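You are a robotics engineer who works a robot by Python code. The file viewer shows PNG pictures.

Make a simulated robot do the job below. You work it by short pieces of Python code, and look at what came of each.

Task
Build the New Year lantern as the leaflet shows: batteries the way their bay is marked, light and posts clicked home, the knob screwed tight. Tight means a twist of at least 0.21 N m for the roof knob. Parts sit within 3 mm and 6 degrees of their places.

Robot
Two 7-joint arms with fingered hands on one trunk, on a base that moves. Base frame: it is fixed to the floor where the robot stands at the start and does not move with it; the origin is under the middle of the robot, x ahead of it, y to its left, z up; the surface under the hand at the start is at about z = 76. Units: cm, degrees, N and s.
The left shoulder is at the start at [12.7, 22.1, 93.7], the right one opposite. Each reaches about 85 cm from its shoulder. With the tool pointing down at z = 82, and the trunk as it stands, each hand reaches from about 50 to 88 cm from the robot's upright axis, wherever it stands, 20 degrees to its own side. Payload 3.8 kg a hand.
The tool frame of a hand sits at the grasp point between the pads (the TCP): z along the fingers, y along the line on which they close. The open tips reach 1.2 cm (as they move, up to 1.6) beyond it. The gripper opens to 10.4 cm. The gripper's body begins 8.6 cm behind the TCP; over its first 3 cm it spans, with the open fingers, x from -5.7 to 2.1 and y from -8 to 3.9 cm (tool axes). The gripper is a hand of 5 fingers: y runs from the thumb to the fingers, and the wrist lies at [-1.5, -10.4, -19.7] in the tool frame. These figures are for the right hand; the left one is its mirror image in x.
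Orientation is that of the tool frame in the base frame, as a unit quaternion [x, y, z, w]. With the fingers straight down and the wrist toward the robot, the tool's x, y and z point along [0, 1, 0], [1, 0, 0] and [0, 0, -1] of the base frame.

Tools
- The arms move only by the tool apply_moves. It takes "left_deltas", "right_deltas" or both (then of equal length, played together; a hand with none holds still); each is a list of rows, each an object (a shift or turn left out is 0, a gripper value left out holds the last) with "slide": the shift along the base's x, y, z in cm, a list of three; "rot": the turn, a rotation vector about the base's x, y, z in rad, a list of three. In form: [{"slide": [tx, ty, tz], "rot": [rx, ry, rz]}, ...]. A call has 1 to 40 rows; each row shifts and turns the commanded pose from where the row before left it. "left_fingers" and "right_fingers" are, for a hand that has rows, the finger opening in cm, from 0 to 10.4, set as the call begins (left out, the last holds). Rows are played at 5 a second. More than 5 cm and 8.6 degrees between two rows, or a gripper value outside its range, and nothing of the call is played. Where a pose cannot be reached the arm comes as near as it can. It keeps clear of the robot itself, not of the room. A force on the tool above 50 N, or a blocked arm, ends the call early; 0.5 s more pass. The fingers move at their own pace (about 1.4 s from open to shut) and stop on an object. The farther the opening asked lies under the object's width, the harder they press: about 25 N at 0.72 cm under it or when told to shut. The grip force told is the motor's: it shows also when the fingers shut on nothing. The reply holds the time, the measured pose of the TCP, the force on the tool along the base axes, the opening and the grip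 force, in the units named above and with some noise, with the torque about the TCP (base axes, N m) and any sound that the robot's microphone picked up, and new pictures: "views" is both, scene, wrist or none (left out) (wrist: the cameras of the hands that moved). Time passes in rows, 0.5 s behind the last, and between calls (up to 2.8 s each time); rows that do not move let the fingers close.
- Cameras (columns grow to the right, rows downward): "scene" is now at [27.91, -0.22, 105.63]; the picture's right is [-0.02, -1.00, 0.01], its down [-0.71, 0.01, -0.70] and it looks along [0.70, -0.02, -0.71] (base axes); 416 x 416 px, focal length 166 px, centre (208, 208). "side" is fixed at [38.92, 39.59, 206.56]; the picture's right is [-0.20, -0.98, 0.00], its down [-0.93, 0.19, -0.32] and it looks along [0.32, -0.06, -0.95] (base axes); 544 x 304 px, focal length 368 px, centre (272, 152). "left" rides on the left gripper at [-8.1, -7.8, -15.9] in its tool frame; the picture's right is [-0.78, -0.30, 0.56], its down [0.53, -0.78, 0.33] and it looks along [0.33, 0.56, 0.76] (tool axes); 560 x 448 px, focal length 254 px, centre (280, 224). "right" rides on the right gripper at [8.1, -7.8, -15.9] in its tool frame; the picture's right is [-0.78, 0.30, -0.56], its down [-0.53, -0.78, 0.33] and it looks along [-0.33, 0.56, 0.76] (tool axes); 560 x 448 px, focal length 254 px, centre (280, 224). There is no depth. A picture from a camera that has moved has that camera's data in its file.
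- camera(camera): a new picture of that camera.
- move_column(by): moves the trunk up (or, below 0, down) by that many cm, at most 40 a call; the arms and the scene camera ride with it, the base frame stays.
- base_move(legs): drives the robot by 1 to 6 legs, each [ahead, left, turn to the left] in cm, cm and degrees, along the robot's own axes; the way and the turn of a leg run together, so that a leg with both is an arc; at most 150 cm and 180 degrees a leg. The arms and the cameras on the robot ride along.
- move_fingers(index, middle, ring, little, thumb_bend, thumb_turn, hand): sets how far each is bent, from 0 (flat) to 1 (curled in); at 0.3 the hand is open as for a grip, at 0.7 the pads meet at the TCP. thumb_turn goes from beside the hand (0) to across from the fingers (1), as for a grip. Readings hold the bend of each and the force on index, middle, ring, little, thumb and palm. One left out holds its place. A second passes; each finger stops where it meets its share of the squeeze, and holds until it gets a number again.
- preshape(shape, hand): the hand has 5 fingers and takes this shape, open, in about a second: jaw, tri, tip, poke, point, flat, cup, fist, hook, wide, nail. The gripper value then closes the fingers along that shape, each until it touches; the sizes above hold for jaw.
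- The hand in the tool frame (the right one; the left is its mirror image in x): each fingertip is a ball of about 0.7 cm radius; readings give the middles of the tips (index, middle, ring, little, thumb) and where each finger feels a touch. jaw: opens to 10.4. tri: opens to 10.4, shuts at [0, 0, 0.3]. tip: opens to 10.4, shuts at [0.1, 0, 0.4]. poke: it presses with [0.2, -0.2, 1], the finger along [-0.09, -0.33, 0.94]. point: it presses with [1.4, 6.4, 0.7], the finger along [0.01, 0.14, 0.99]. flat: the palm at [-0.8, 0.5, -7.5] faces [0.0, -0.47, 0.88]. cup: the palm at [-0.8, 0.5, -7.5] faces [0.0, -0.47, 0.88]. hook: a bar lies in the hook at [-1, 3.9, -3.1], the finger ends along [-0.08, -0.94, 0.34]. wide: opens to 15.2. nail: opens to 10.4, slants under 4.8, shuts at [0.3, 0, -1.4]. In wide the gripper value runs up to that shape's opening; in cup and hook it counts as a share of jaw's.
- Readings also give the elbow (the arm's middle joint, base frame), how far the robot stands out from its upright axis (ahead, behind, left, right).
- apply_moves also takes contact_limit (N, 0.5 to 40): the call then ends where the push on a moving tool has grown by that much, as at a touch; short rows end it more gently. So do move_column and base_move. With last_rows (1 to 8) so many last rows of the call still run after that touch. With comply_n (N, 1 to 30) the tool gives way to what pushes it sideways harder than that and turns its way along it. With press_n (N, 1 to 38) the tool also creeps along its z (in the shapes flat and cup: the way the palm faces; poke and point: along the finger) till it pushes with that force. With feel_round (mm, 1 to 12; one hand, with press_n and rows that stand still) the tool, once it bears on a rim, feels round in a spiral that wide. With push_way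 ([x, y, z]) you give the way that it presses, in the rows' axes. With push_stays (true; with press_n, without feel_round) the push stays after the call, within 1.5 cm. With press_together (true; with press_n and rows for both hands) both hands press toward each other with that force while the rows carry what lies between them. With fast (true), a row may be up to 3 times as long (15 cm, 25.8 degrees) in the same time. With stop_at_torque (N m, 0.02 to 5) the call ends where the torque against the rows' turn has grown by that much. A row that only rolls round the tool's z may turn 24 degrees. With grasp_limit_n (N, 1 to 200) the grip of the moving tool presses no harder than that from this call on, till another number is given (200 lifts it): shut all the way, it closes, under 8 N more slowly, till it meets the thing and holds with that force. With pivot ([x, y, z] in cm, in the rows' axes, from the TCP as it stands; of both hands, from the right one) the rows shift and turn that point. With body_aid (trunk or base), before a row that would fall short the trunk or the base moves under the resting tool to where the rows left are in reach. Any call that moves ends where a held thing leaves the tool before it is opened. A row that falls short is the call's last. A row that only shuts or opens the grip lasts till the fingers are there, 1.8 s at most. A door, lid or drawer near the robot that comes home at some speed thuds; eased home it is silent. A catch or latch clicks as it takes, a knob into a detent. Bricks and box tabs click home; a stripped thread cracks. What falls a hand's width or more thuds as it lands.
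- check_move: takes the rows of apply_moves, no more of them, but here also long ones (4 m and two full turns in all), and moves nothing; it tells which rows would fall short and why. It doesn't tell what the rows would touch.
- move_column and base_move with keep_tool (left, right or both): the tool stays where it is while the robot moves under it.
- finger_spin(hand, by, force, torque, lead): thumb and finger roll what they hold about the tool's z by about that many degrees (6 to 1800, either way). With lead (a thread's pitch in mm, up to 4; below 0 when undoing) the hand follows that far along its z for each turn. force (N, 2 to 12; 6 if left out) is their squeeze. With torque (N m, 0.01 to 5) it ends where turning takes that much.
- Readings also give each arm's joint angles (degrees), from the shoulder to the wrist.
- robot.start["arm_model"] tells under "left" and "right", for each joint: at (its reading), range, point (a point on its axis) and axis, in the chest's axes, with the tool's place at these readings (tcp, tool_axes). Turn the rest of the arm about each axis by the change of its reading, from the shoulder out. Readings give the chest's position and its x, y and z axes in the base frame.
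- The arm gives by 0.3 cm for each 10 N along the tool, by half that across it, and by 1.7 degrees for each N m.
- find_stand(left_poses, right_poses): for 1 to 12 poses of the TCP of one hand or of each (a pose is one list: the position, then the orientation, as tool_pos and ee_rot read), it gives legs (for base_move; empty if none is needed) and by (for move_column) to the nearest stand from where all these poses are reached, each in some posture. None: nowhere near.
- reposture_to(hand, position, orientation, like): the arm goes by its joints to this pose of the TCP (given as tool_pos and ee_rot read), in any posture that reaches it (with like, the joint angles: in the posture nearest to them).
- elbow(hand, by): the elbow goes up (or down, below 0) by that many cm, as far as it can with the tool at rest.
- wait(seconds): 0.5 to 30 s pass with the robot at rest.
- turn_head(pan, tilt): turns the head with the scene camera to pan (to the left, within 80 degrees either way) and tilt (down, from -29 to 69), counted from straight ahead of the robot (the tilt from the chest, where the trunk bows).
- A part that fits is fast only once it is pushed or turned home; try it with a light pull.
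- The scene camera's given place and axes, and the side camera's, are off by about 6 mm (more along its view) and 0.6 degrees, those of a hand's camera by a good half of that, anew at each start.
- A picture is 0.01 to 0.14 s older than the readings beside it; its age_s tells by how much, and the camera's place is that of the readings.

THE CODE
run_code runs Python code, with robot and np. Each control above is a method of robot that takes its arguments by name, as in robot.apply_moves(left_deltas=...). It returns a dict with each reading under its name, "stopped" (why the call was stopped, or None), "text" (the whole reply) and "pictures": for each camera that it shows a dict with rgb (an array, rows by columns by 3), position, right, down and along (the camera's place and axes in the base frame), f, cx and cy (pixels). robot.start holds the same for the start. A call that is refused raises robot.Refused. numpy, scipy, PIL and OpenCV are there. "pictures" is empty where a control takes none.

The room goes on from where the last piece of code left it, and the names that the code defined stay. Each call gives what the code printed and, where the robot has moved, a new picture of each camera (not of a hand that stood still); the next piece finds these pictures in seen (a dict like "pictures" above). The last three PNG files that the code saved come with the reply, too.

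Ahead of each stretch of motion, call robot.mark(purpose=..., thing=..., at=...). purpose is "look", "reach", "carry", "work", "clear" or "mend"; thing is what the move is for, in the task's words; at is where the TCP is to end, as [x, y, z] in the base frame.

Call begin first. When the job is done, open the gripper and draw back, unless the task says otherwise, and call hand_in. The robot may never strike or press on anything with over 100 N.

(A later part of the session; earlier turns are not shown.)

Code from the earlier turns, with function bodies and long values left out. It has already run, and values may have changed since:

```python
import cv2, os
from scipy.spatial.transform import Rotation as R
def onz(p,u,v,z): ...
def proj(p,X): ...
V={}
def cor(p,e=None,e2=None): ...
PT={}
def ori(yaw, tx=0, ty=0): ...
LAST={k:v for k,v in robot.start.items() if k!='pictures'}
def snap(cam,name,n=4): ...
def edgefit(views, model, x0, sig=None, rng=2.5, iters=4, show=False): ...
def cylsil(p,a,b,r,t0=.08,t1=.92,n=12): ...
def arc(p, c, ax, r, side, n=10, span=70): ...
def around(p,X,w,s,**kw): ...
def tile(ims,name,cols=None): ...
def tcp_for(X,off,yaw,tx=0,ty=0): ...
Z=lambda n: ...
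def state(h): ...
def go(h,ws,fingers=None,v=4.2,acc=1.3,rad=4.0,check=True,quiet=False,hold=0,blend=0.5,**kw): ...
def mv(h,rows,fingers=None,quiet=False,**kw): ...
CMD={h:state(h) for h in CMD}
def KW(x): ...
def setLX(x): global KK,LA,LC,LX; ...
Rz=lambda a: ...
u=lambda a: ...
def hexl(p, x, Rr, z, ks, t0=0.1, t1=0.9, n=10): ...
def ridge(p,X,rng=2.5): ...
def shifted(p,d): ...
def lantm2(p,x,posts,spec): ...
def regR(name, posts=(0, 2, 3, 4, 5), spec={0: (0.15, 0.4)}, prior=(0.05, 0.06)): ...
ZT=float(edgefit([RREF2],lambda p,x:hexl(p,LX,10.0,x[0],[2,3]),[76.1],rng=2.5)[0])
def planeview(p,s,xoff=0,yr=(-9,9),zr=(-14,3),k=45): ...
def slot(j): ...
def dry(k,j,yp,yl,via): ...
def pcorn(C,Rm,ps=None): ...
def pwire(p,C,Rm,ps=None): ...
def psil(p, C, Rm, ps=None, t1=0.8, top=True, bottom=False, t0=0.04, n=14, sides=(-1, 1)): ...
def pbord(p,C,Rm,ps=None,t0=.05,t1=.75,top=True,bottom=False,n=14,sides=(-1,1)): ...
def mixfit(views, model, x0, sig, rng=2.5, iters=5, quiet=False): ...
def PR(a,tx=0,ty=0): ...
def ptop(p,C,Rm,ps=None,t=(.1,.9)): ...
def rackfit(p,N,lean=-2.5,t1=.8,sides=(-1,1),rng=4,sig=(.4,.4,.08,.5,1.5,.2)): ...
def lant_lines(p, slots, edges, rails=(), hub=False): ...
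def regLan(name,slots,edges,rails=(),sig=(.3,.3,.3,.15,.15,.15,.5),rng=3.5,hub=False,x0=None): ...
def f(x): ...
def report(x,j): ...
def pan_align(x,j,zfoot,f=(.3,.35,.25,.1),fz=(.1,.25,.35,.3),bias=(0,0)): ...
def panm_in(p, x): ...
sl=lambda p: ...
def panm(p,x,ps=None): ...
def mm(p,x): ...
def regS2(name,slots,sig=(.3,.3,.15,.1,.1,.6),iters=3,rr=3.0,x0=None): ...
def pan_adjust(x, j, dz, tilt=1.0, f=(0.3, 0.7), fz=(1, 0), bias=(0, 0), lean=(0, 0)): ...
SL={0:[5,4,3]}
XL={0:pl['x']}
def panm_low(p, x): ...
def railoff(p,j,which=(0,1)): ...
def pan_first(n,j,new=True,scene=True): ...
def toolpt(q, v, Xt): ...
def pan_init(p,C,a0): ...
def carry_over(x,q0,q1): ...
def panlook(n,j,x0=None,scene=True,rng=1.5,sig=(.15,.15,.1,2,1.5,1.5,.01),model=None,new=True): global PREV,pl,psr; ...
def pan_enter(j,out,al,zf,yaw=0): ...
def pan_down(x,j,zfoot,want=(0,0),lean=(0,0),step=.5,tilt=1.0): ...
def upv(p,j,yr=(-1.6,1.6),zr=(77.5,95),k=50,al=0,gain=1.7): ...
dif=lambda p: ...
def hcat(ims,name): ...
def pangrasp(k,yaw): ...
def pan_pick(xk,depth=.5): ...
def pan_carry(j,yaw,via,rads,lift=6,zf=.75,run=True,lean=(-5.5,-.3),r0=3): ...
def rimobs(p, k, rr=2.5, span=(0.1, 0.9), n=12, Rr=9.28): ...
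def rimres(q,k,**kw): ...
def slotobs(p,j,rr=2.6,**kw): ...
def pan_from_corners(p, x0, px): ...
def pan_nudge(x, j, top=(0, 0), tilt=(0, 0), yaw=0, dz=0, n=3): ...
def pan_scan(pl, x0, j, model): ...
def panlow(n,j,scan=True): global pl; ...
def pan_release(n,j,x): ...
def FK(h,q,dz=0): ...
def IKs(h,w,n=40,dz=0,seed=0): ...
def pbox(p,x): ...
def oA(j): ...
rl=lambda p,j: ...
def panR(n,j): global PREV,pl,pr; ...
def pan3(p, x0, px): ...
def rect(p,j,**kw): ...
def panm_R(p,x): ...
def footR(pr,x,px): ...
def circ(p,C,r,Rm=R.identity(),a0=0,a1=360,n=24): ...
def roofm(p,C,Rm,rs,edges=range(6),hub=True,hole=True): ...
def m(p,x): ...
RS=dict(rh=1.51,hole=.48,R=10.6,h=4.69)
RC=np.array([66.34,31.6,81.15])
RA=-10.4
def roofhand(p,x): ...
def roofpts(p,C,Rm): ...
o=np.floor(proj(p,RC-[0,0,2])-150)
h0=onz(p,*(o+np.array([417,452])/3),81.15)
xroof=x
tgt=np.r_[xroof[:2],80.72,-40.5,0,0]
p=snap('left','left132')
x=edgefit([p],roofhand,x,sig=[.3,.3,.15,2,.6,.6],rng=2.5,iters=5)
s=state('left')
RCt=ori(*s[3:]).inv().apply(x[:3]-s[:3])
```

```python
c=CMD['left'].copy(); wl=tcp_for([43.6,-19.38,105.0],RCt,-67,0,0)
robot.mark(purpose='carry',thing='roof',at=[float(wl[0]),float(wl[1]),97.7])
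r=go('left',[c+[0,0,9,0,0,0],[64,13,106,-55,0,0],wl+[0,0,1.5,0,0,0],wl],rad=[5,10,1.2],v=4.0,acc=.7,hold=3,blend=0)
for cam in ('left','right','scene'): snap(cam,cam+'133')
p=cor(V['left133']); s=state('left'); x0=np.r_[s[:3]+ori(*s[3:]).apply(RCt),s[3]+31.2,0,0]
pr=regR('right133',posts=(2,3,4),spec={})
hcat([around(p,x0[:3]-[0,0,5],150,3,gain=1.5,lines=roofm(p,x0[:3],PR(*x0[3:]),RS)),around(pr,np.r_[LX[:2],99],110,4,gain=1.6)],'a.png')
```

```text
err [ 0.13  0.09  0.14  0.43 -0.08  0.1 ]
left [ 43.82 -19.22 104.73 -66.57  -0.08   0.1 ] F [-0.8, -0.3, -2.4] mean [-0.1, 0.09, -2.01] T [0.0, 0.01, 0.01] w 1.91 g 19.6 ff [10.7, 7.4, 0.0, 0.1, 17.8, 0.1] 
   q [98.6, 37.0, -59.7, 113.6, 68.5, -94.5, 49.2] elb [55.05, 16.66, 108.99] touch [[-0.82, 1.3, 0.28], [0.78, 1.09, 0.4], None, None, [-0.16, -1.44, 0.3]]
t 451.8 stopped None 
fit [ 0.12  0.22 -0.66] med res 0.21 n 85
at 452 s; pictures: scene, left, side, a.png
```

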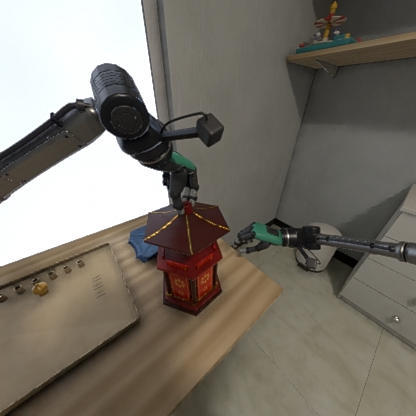

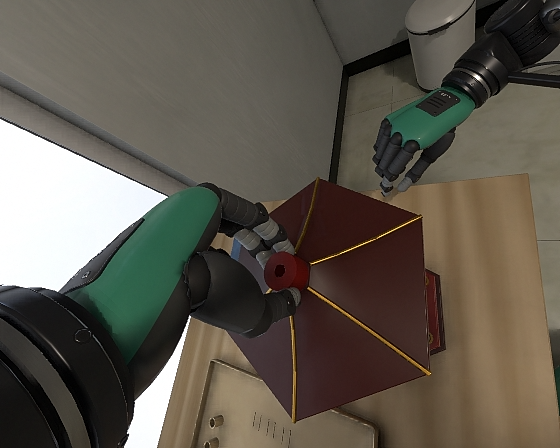

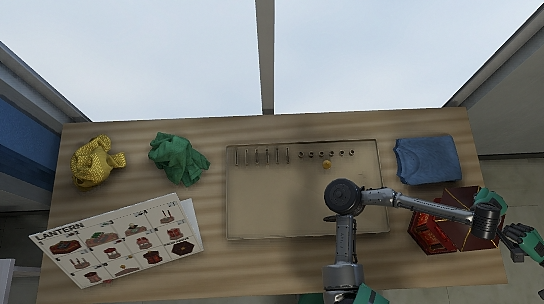

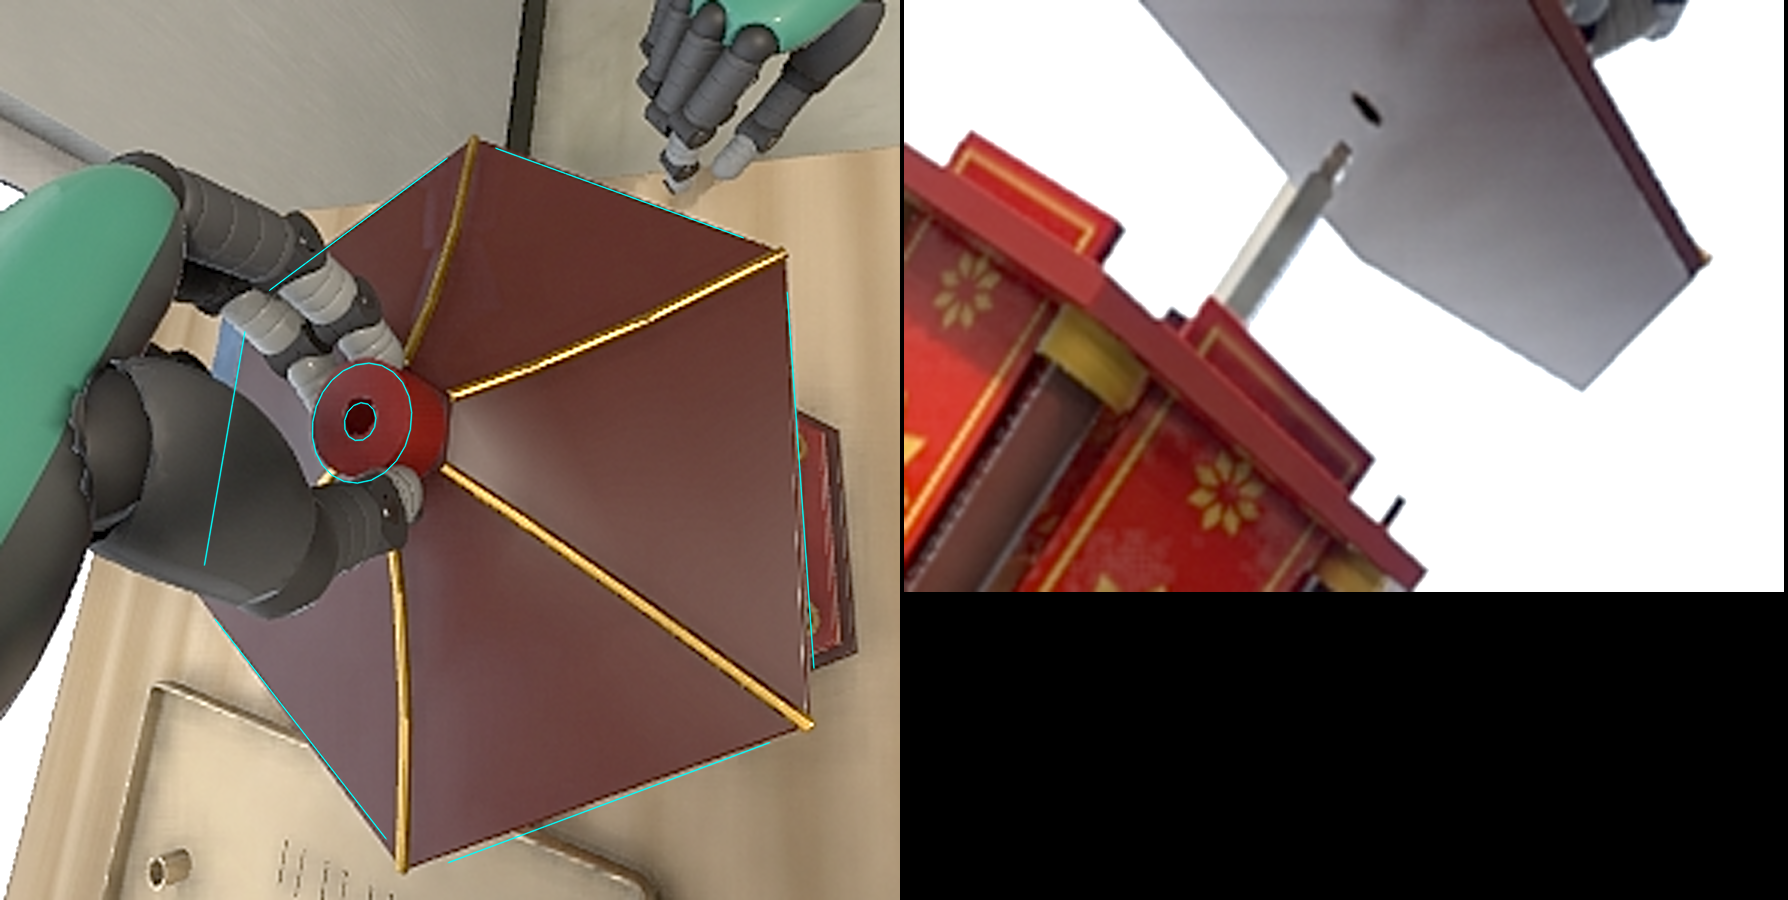

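```python
print(ZT)
def basem(p,d,spec):
    L=[]; X=[LX[0]+d[0],LX[1]+d[1],LX[2]+d[2]]
    for k,(t0,t1,n) in spec.items(): L+=hexl(p,X,10.0,ZT,[k],t0,t1,n)
    return L
for nm in ('left102','left103','left104'):
    q=regS2(nm,[3,2,'r2','r3','r4'],x0=XL[4],rr=3.5)
    d=edgefit([q],lambda p,d:basem(p,d,{3:(.06,.94,20),4:(.04,.5,10),2:(.88,.97,4)}),np.zeros(3),sig=[.3,.3,.5],rng=2.5)
p=cor(V['left133']); SPB={3:(.06,.94,20),4:(.03,.12,5),2:(.88,.97,5)}
db=edgefit([p],lambda p,d:basem(p,d,SPB),np.zeros(3),sig=[.3,.3,.5],rng=2.5)
ED_=[2,3,4,5]
xr_=edgefit([p],roofhand,x0,sig=[.3,.3,.15,2,2,2],rng=4,iters=7)
hcat([around(q,np.r_[slot(3)[0][:2],77],60,7,gain=1.6,lines=basem(q,d,{3:(.06,.94,20),4:(.04,.5,10),2:(.88,.97,4)})),around(p,np.r_[slot(3)[0][:2],77],60,7,gain=1.6,lines=basem(p,db,SPB)+roofhand(p,xr_))],'a.png')
hcat([around(pr,np.r_[LX[:2],99.3],25,16,gain=1.6),around(p,x0[:3]-[0,0,5],150,3,gain=1.5,lines=roofhand(p,xr_))],'b.png')
```

```text
75.94050061109753
left102 reg [ 0.07  0.14 -0.06  0.    0.    0.54] med 0.15 n 96
fit [-0.02 -0.11  0.01] med res 0.2 n 34
left103 reg [-0.02  0.02 -0.06 -0.01 -0.    0.57] med 0.16 n 96
fit [-0.   -0.22  0.49] med res 0.2 n 33
left104 reg [-0.03 -0.14 -0.09  0.   -0.    0.48] med 0.17 n 96
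fit [-0.01 -0.18  0.16] med res 0.2 n 32
fit [ 0.01 -0.25 -0.07] med res 0.05 n 26
fit [ 43.74 -19.43 105.17 -35.99   0.4    0.19] med res 0.1 n 72
at 452 s; pictures: a.png, b.png
```

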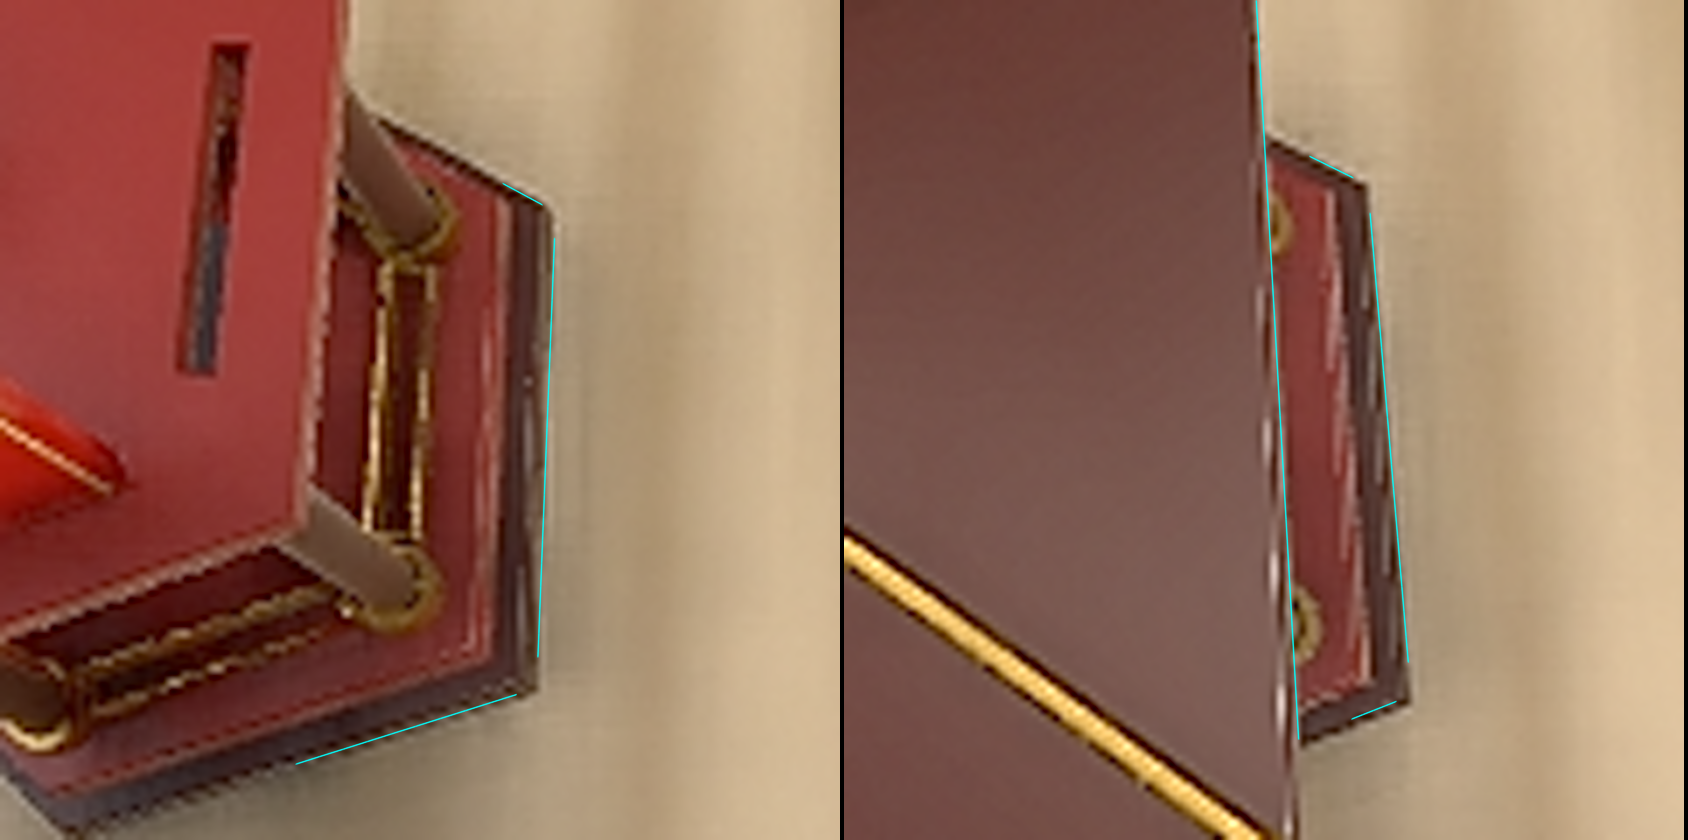

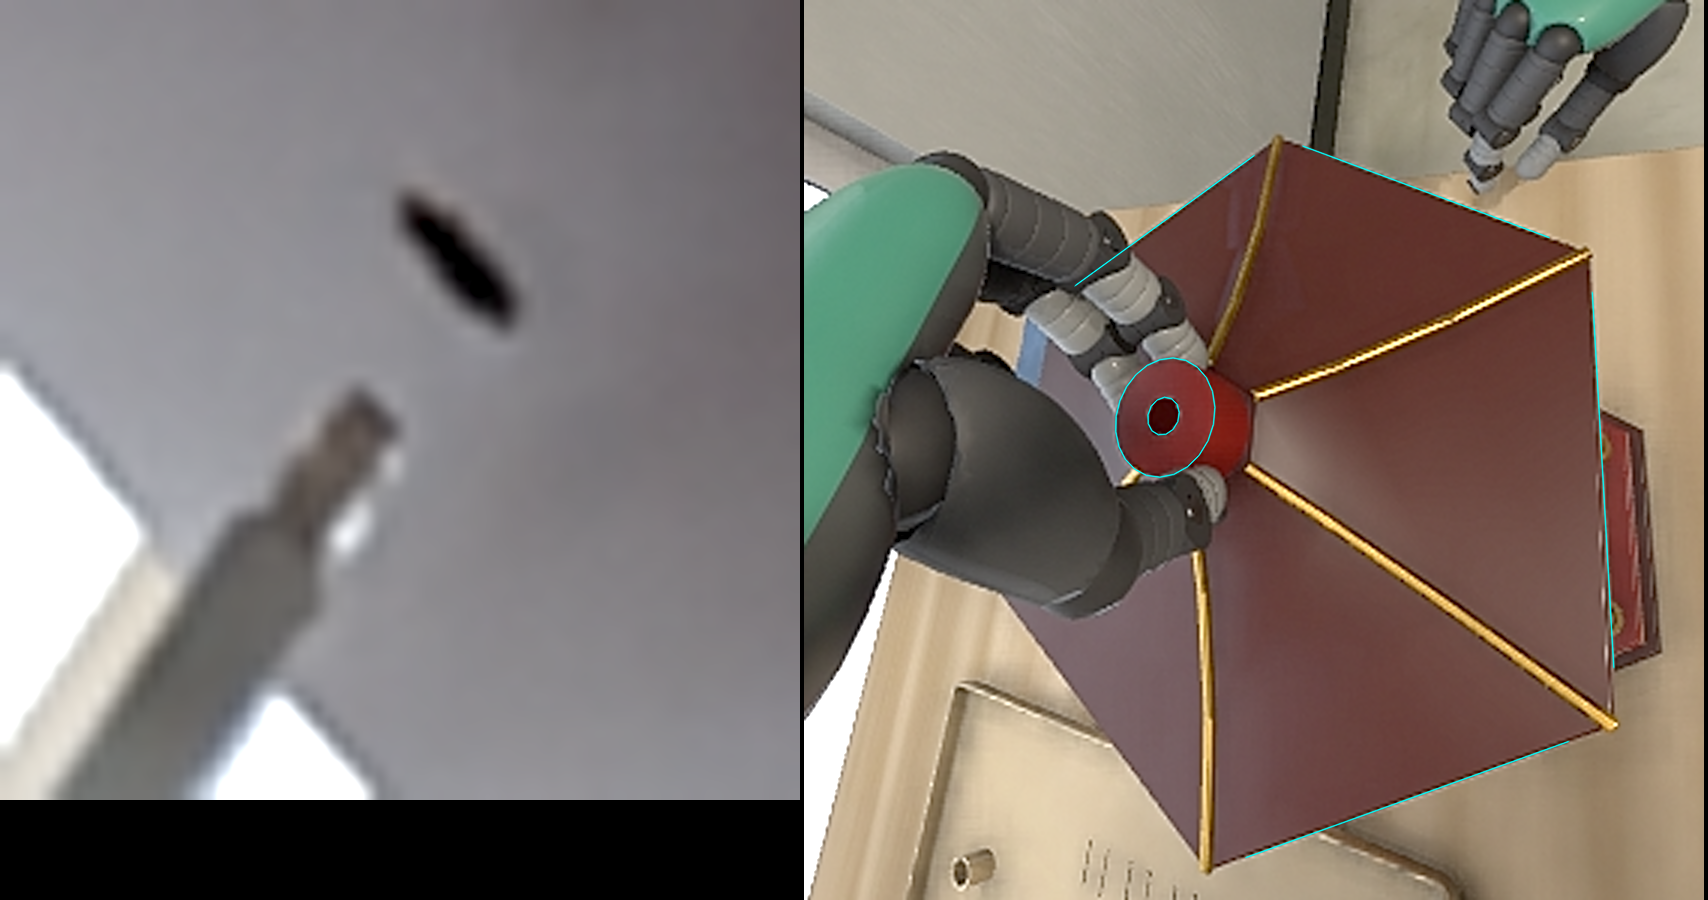

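```python
o=np.floor(proj(pr,np.r_[LX[:2],99.3])-25)
def lat(p,px,X0):
    d=p['along']+p['right']*(px[0]-p['cx'])/p['f']+p['down']*(px[1]-p['cy'])/p['f']; v=np.r_[(X0-p['position'])[:2],0]; D=np.linalg.norm(v); v/=D
    X=p['position']+d*D/(d@v); return round(float((X-X0)@np.cross([0,0,1],v)),3),round(float(X[2]),2)
X0=np.r_[LX[:2],99]
for nm,px in (('hole',(458,258)),('tip',(381,412)),('neck',(322,508)),('rod top',(278,560)),('rod',(140,745))): print(nm,lat(pr,o+np.array(px)/16,X0))
# stud tip from the left camera, in plate-registered frames
ims=[]; QS={}
for nm,sl,x0_ in (('left104',[3,2,'r2','r3','r4'],XL[4]),('left96',SL[5],XL[5]),('left113',[2,'r2','r4','r1','r5'],XL[3]),('left125',['r1','r3','r0','r4'],XL[2]),('left127',SL[2],XL[2])):
    q=regS2(nm,sl,x0=x0_,rr=3.5); QS[nm]=q
    ims.append(around(q,np.r_[LX[:2],98.6],16,12,gain=1.2,lines=[circ(q,np.r_[LX[:2],99.1],.26),circ(q,np.r_[LX[:2],98.1],.4)]+cylsil(q,np.r_[LX[:2],95],np.r_[LX[:2],98.1],.4,0,1)))
hcat(ims,'a.png')
```

```text
hole (0.247, 100.14)
tip (0.111, 99.14)
neck (0.08, 98.45)
rod top (0.123, 98.02)
rod (0.184, 96.58)
left104 reg [-0.03 -0.14 -0.09  0.   -0.    0.48] med 0.17 n 96
left96 reg [ 0.19  0.21 -0.08 -0.   -0.01  0.12] med 0.15 n 89
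left113 reg [ 0.12  0.03 -0.06  0.   -0.01  0.64] med 0.16 n 71
left125 reg [ 0.11  0.13 -0.07 -0.    0.    0.14] med 0.14 n 46
left127 reg [ 0.08  0.13  0.07 -0.   -0.    0.26] med 0.16 n 34
at 452 s; pictures: a.png
```

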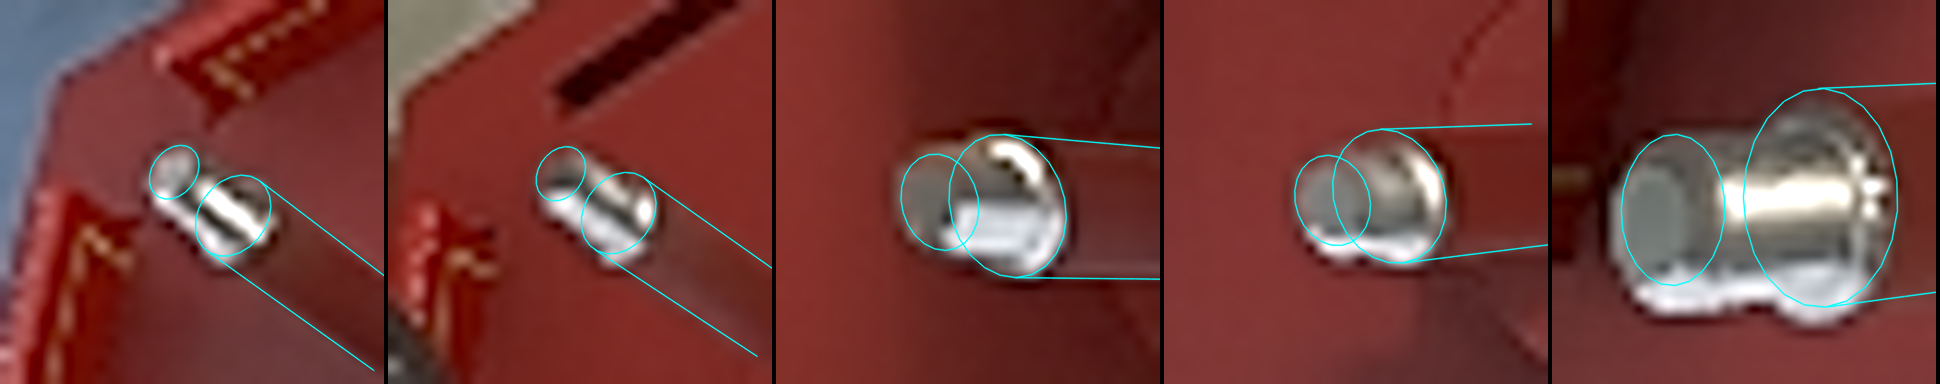

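```python
def vplane(p,X0,hw=1.5,zr=(94,101),k=130,gain=1.4,grid=.25):
    v=np.r_[(np.array(X0)-p['position'])[:2],0]; v/=np.linalg.norm(v); t=np.cross([0,0,1],v)
    oo,zz=np.meshgrid(np.arange(hw,-hw,-1/k),np.arange(zr[1],zr[0],-1/k)); X=np.r_[X0[:2],0]+oo.reshape(-1,1)*t+zz.reshape(-1,1)*[0,0,1]
    q=(proj(p,X).reshape(*oo.shape,2)-.5).astype(np.float32); im=cv2.remap(p['f32'].astype(np.float32),q[...,0],q[...,1],cv2.INTER_CUBIC)
    im=np.ascontiguousarray((255*np.clip(im*gain/255,0,1)**.8).astype(np.uint8))
    for g_ in np.arange(-1,1.01,.5):
        xx=int((hw-g_)*k)
        for z in np.arange(np.ceil(zr[0]),zr[1]+.01,.5): cv2.circle(im,(xx,int((zr[1]-z)*k)),2 if z%1 else 3,(0,255,255) if g_ else (0,255,0),-1)
    return im
def samecam(pr,name): q=dict(pr); q['f32']=V[name]['f32']; q['rgb']=V[name]['rgb']; return q
hcat([vplane(pr,X0)]+[vplane(samecam(pr,n),X0,gain=1.0) for n in ('right104','right111','right96')],'a.png')
```

```text
at 452 s; pictures: a.png
```

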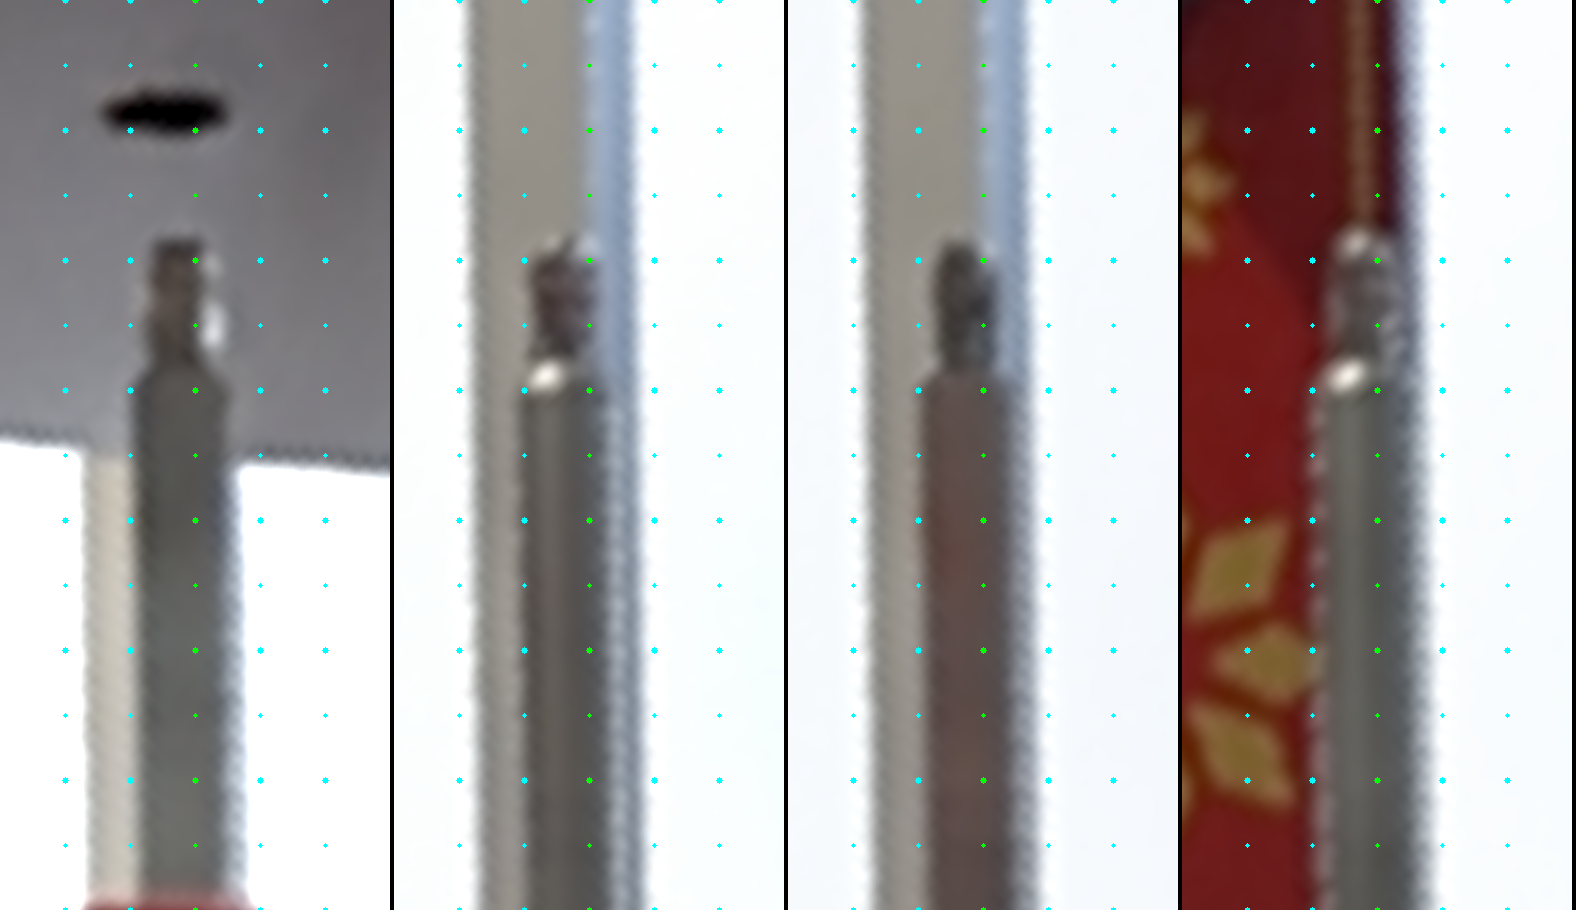

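```python
r=mv('left',[[-.02,-.08,-.25],[0,-.04,-.3],[0,0,-.25],[0,0,-.2],[0,0,-.2],[0,0,-.25],[0,0,-.25]],contact_limit=2.5)
for cam in ('left','right'): snap(cam,cam+'134')
p=cor(V['left134']); db=edgefit([p],lambda p,d:basem(p,d,SPB),db,sig=[.3,.3,.5],rng=2.5); xr_=edgefit([p],roofhand,xr_-[0,0,1.7,0,0,0],sig=[.3,.3,.15,2,2,2],rng=3,iters=6)
hcat([vplane(samecam(pr,'right134'),X0)],'a.png')
```

```text
left [ 43.91 -19.16 103.06 -66.59  -0.07   0.15] F [0.5, 0.1, -2.1] mean None T [-0.01, 0.04, -0.02] w 1.81 g 20.2 ff [10.6, 7.2, 0.0, 0.1, 17.1, 0.1] 
   q [96.5, 38.0, -60.5, 115.1, 66.8, -92.9, 49.6] elb [54.95, 17.28, 108.34] touch [[-0.8, 1.31, 0.33], [0.74, 1.08, 0.42], None, None, [-0.12, -1.39, 0.35]]
t 453.5 stopped None 
fit [ 0.06  0.03 -0.18] med res 0.09 n 27
fit [ 43.87 -19.31 103.39 -35.3   -0.28   0.83] med res 0.1 n 72
at 454 s; pictures: scene, left, side, a.png
```

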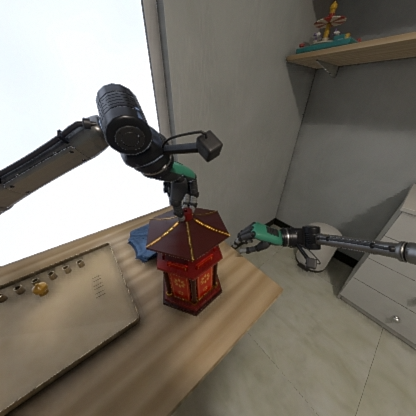

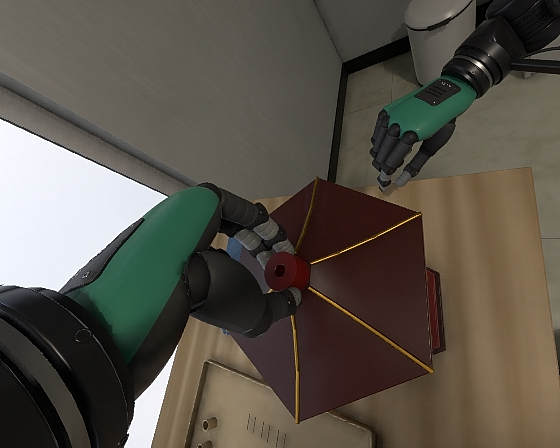

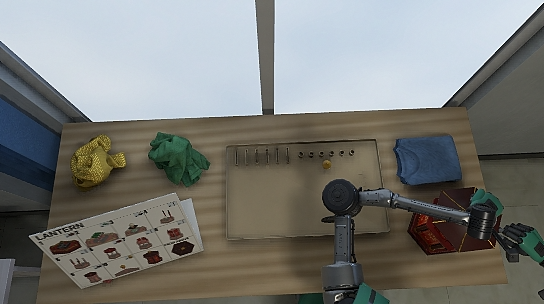

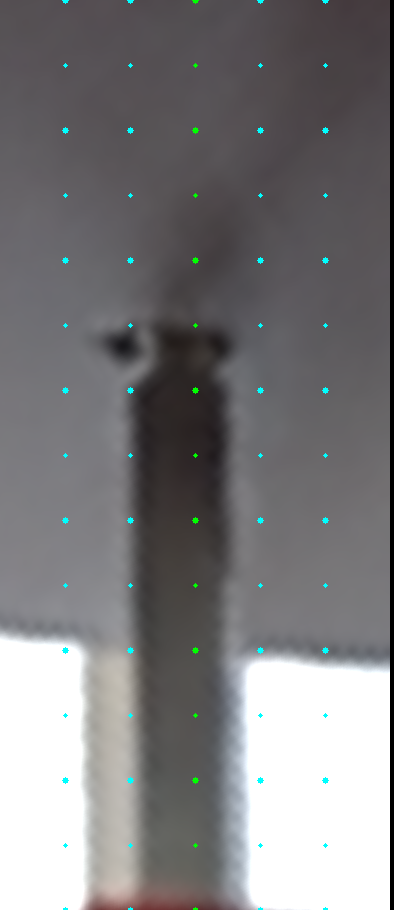

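```python
r=mv('left',[[.02,-.07,-.15],[0,0,-.2],[0,0,-.3],[0,0,-.4]]+[[0,0,-.5]]*7+[[0,0,-.3],[0,0,-.2],[0,0,-.2],[0,0,-.2],[0,0,-.2]],contact_limit=3.0)
for cam in ('left','right','scene'): snap(cam,cam+'135')
p=cor(V['left135']); s=state('left'); xr_=edgefit([p],roofhand,np.r_[s[:3]+ori(*s[3:]).apply(RCt),xr_[3:]],sig=[.3,.3,.15,2,2,2],rng=3,iters=6)
hcat([around(p,xr_[:3],45,9,gain=1.5,lines=roofhand(p,xr_)),around(samecam(pr,'right135'),np.r_[LX[:2],93],110,4,gain=1.5)],'a.png')
```

```text
left [ 43.66 -19.26  97.76 -66.55  -0.06   0.13] F [0.8, 0.5, -1.6] mean None T [-0.03, 0.01, -0.01] w 1.81 g 19.9 ff [11.4, 7.9, 0.0, 0.0, 17.7, 0.0] 
   q [91.4, 40.3, -64.4, 118.4, 61.5, -87.9, 51.4] elb [55.33, 18.26, 106.06] touch [[-0.66, 1.26, 0.27], [0.68, 0.93, 0.51], None, None, [-0.09, -1.41, 0.25]]
t 457.4 stopped stopped in row 16 (left hand): the force on the tool changed by as much as was asked; the commanded pose now lies on the row's line, as far along as the tool got 
fit [ 43.47 -19.36  98.12 -34.17  -0.07   0.19] med res 0.1 n 65
at 457 s; pictures: scene, left, side, a.png
```

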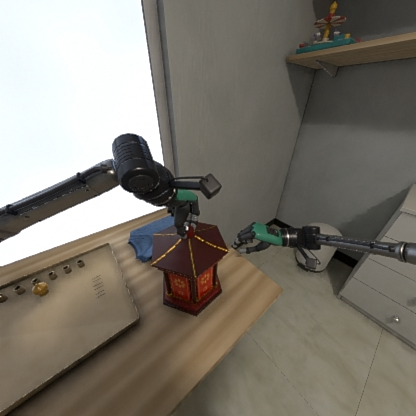

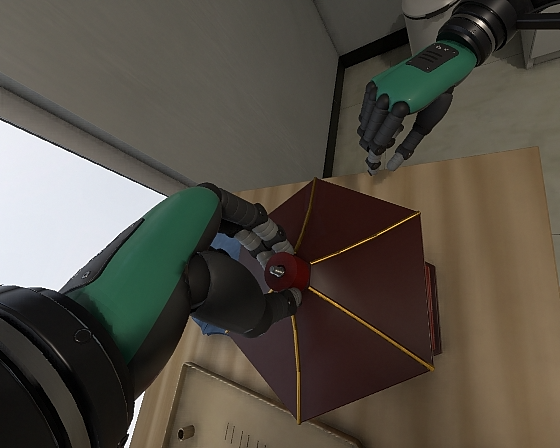

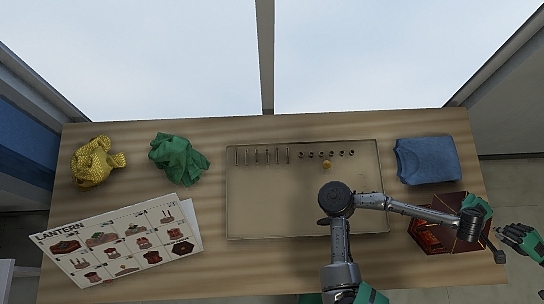

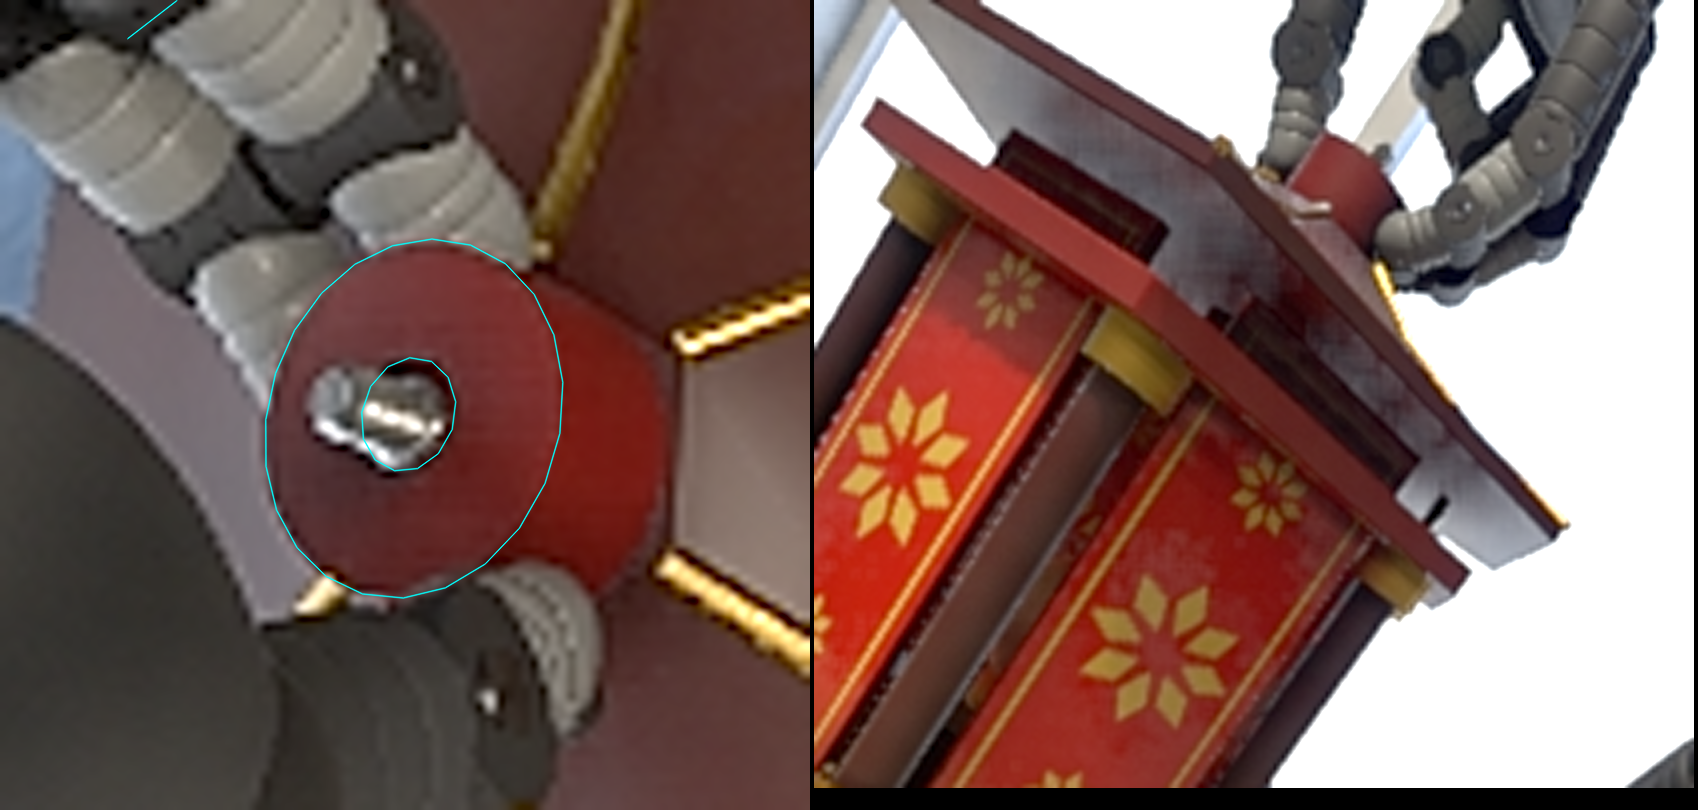

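```python
ims=[]
KN=[n for n in ('left130','left131','left132','left41','left42','left48','left71','left81','left90','scene130')]
for n in KN:
    p=cor(V[n]); q=proj(p,PT['knob']-[0,0,2]); print(n,p['position'],q)
    if 20<q[0]<p['rgb'].shape[1]-20 and 20<q[1]<p['rgb'].shape[0]-20:
        D=np.linalg.norm(p['position']-PT['knob']); ims.append(vplane(p,PT['knob'],hw=2.6,zr=(74,82.5),k=60,gain=1.3))
tile(ims,'a.png',cols=5)
```

```text
left130 [ 54.84  30.24 100.93] [326.53 116.92]
left131 [54.88 30.78 96.85] [316.49  88.4 ]
left132 [54.98 30.54 97.  ] [316.98  90.94]
left41 [ 67.71  15.66 107.07] [405.21 276.16]
left42 [ 67.49  15.81 103.98] [399.54 268.37]
left48 [ 66.14  12.41 103.52] [380.77 307.31]
left71 [ 73.74  36.81 107.83] [336.63 190.95]
left81 [ 73.2   39.64 108.1 ] [336.15 175.57]
left90 [ 73.97  43.39 108.16] [329.33 157.81]
Traceback (most recent call last):
  File "code260", line 4, in <module>
    p=cor(V[n]); q=proj(p,PT['knob']-[0,0,2]); print(n,p['position'],q)
          ~^^^
KeyError: 'scene130'
at 457 s; pictures: none, as the robot has not moved
```

```python
KN=KN[:-1]
def kmask(p,X,w=34):
    c=proj(p,X); x0,y0=int(c[0]-w),int(c[1]-w); im=p['f32'][y0:y0+2*w,x0:x0+2*w]; im=cv2.resize(im,None,fx=3,fy=3,interpolation=cv2.INTER_CUBIC)
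    sat=(im[...,0]-im[...,2])/(im[...,0]+5); return sat,(x0,y0)
def ksil(p,B,prof,Rm=R.identity(),n=40):
    # union of circles along the axis -> list of projected polygons
    return [circ(p,B+Rm.apply([0,0,z]),r,Rm,n=n) for z,r in prof]
PROF=np.array([[0,1.1],[1.0,1.1],[1.01,.8],[1.3,1.1],[1.8,1.5],[2.2,1.6],[2.7,1.5],[3.2,1.1],[3.8,.4],[4.2,.25]])
B=np.r_[PT['knob'][:2],76.2]
tile([around(cor(V[n]),PT['knob']-[0,0,2],26,8,gain=1.3,lines=ksil(cor(V[n]),B,PROF[[0,5,9]])) for n in ('left130','left131','left42','left48')]+[around(cor(V[n]),PT['knob']-[0,0,2],26,8,gain=1.3) for n in ('left130','left131','left42','left71')],'a.png',cols=4)
rk=[n for n in V if n.startswith('right') and 20<proj(cor(V[n]),PT['knob'])[0]<540]; print(rk[:40])
```

```text
['right0', 'right1', 'right2', 'right3', 'right4', 'right5', 'right12', 'right13', 'right14', 'right19', 'right20', 'right21', 'right23', 'right24', 'right25', 'right26', 'right29', 'right30', 'right31', 'right32', 'right34', 'right35', 'right36', 'right37', 'right38', 'right39', 'right40', 'right43', 'right44', 'right45', 'right46', 'right47', 'right49', 'right50', 'right52', 'right53', 'right54', 'right56', 'right57', 'right58']
at 457 s; pictures: a.png
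```

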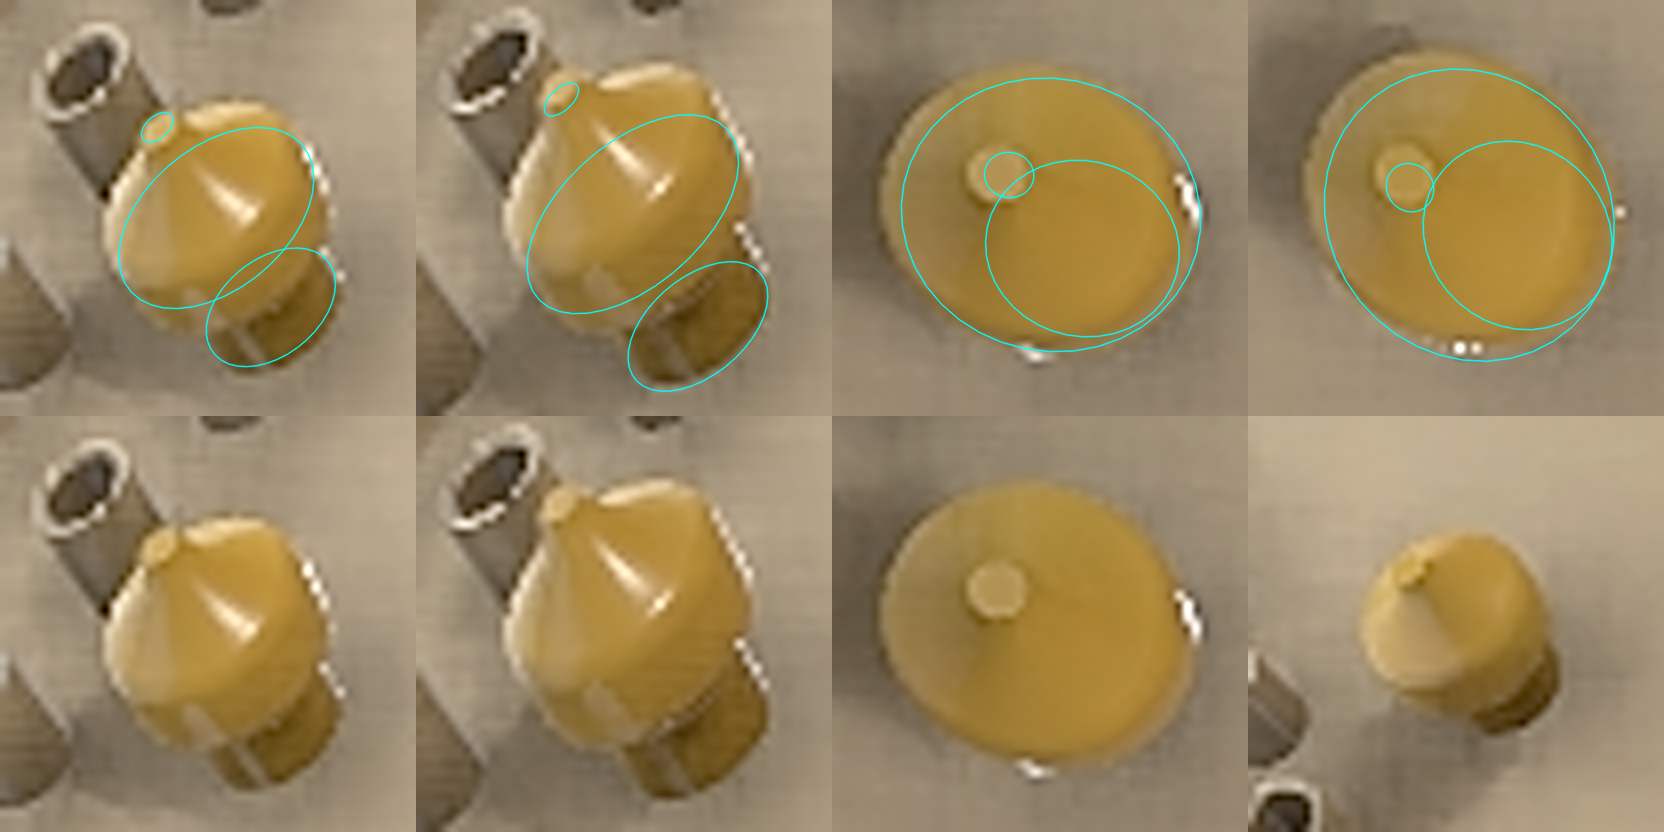

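```python
KS=dict(rf=1.12,rb=1.6,z1=1.45,z2=2.65,zt=4.25,rt=.3)
def knobm(p,B,ks,Rm=R.identity(),parts=('foot','belly','tip','low','top')):
    ax=Rm.apply([0,0,1]); P=lambda z:np.array(B)+ax*z; L=[]
    v=p['position']-P(2); el=np.degrees(np.arcsin(v@ax/np.linalg.norm(v)))
    if 'foot' in parts and el<55: L+=[arc(p,P(0),ax,ks['rf'],1,10,70)]+cylsil(p,P(0),P(.6),ks['rf'],.1,.9,3)
    if 'belly' in parts and el<55: L+=cylsil(p,P(ks['z1']),P(ks['z2']),ks['rb'],.2,.8,5)
    if 'low' in parts: L+=[arc(p,P(ks['z1']),ax,ks['rb'],1,10,70)]
    if 'top' in parts and el>55: L+=[arc(p,P(ks['z2']),ax,ks['rb'],-1,12,80)]
    if 'tip' in parts and el>55: L+=[circ(p,P(ks['zt']),ks['rt'],Rm,n=10)]
    return L
names=('left130','left131','left132','left41','left42','left48','left71'); vs=[cor(V[n]) for n in names]
for i,p in enumerate(vs): p['k']=i
def m(p,x):
    ks=dict(KS); ks.update(rf=x[2],rb=x[3],z1=x[4],z2=x[5],zt=x[6]); return knobm(p,np.r_[x[:2]+x[7+2*p['k']:9+2*p['k']],76.2],ks)
xk=edgefit(vs,m,np.r_[73.55,12.65,1.12,1.6,1.45,2.65,4.25,np.zeros(14)],sig=np.r_[1,1,.2,.2,.4,.4,.4,[.1]*14],rng=3,iters=6)
tile([around(p,PT['knob']-[0,0,2],26,8,gain=1.3,lines=m(p,xk)) for p in vs],'a.png',cols=4)
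hcat([vplane(cor(V[n]),np.r_[xk[:2],0],hw=2.6,zr=(74,82.5),k=80,gain=1.3) for n in ('left131','right58','right70')],'b.png')
```

```text
fit [73.53 12.59  1.03  1.52  1.71  3.05  4.35 -0.22  0.25 -0.06  0.    0.09  0.05 -0.   -0.05  0.06  0.09  0.04 -0.06 -0.06 -0.05] med res 0.12 n 231
at 457 s; pictures: a.png, b.png
```

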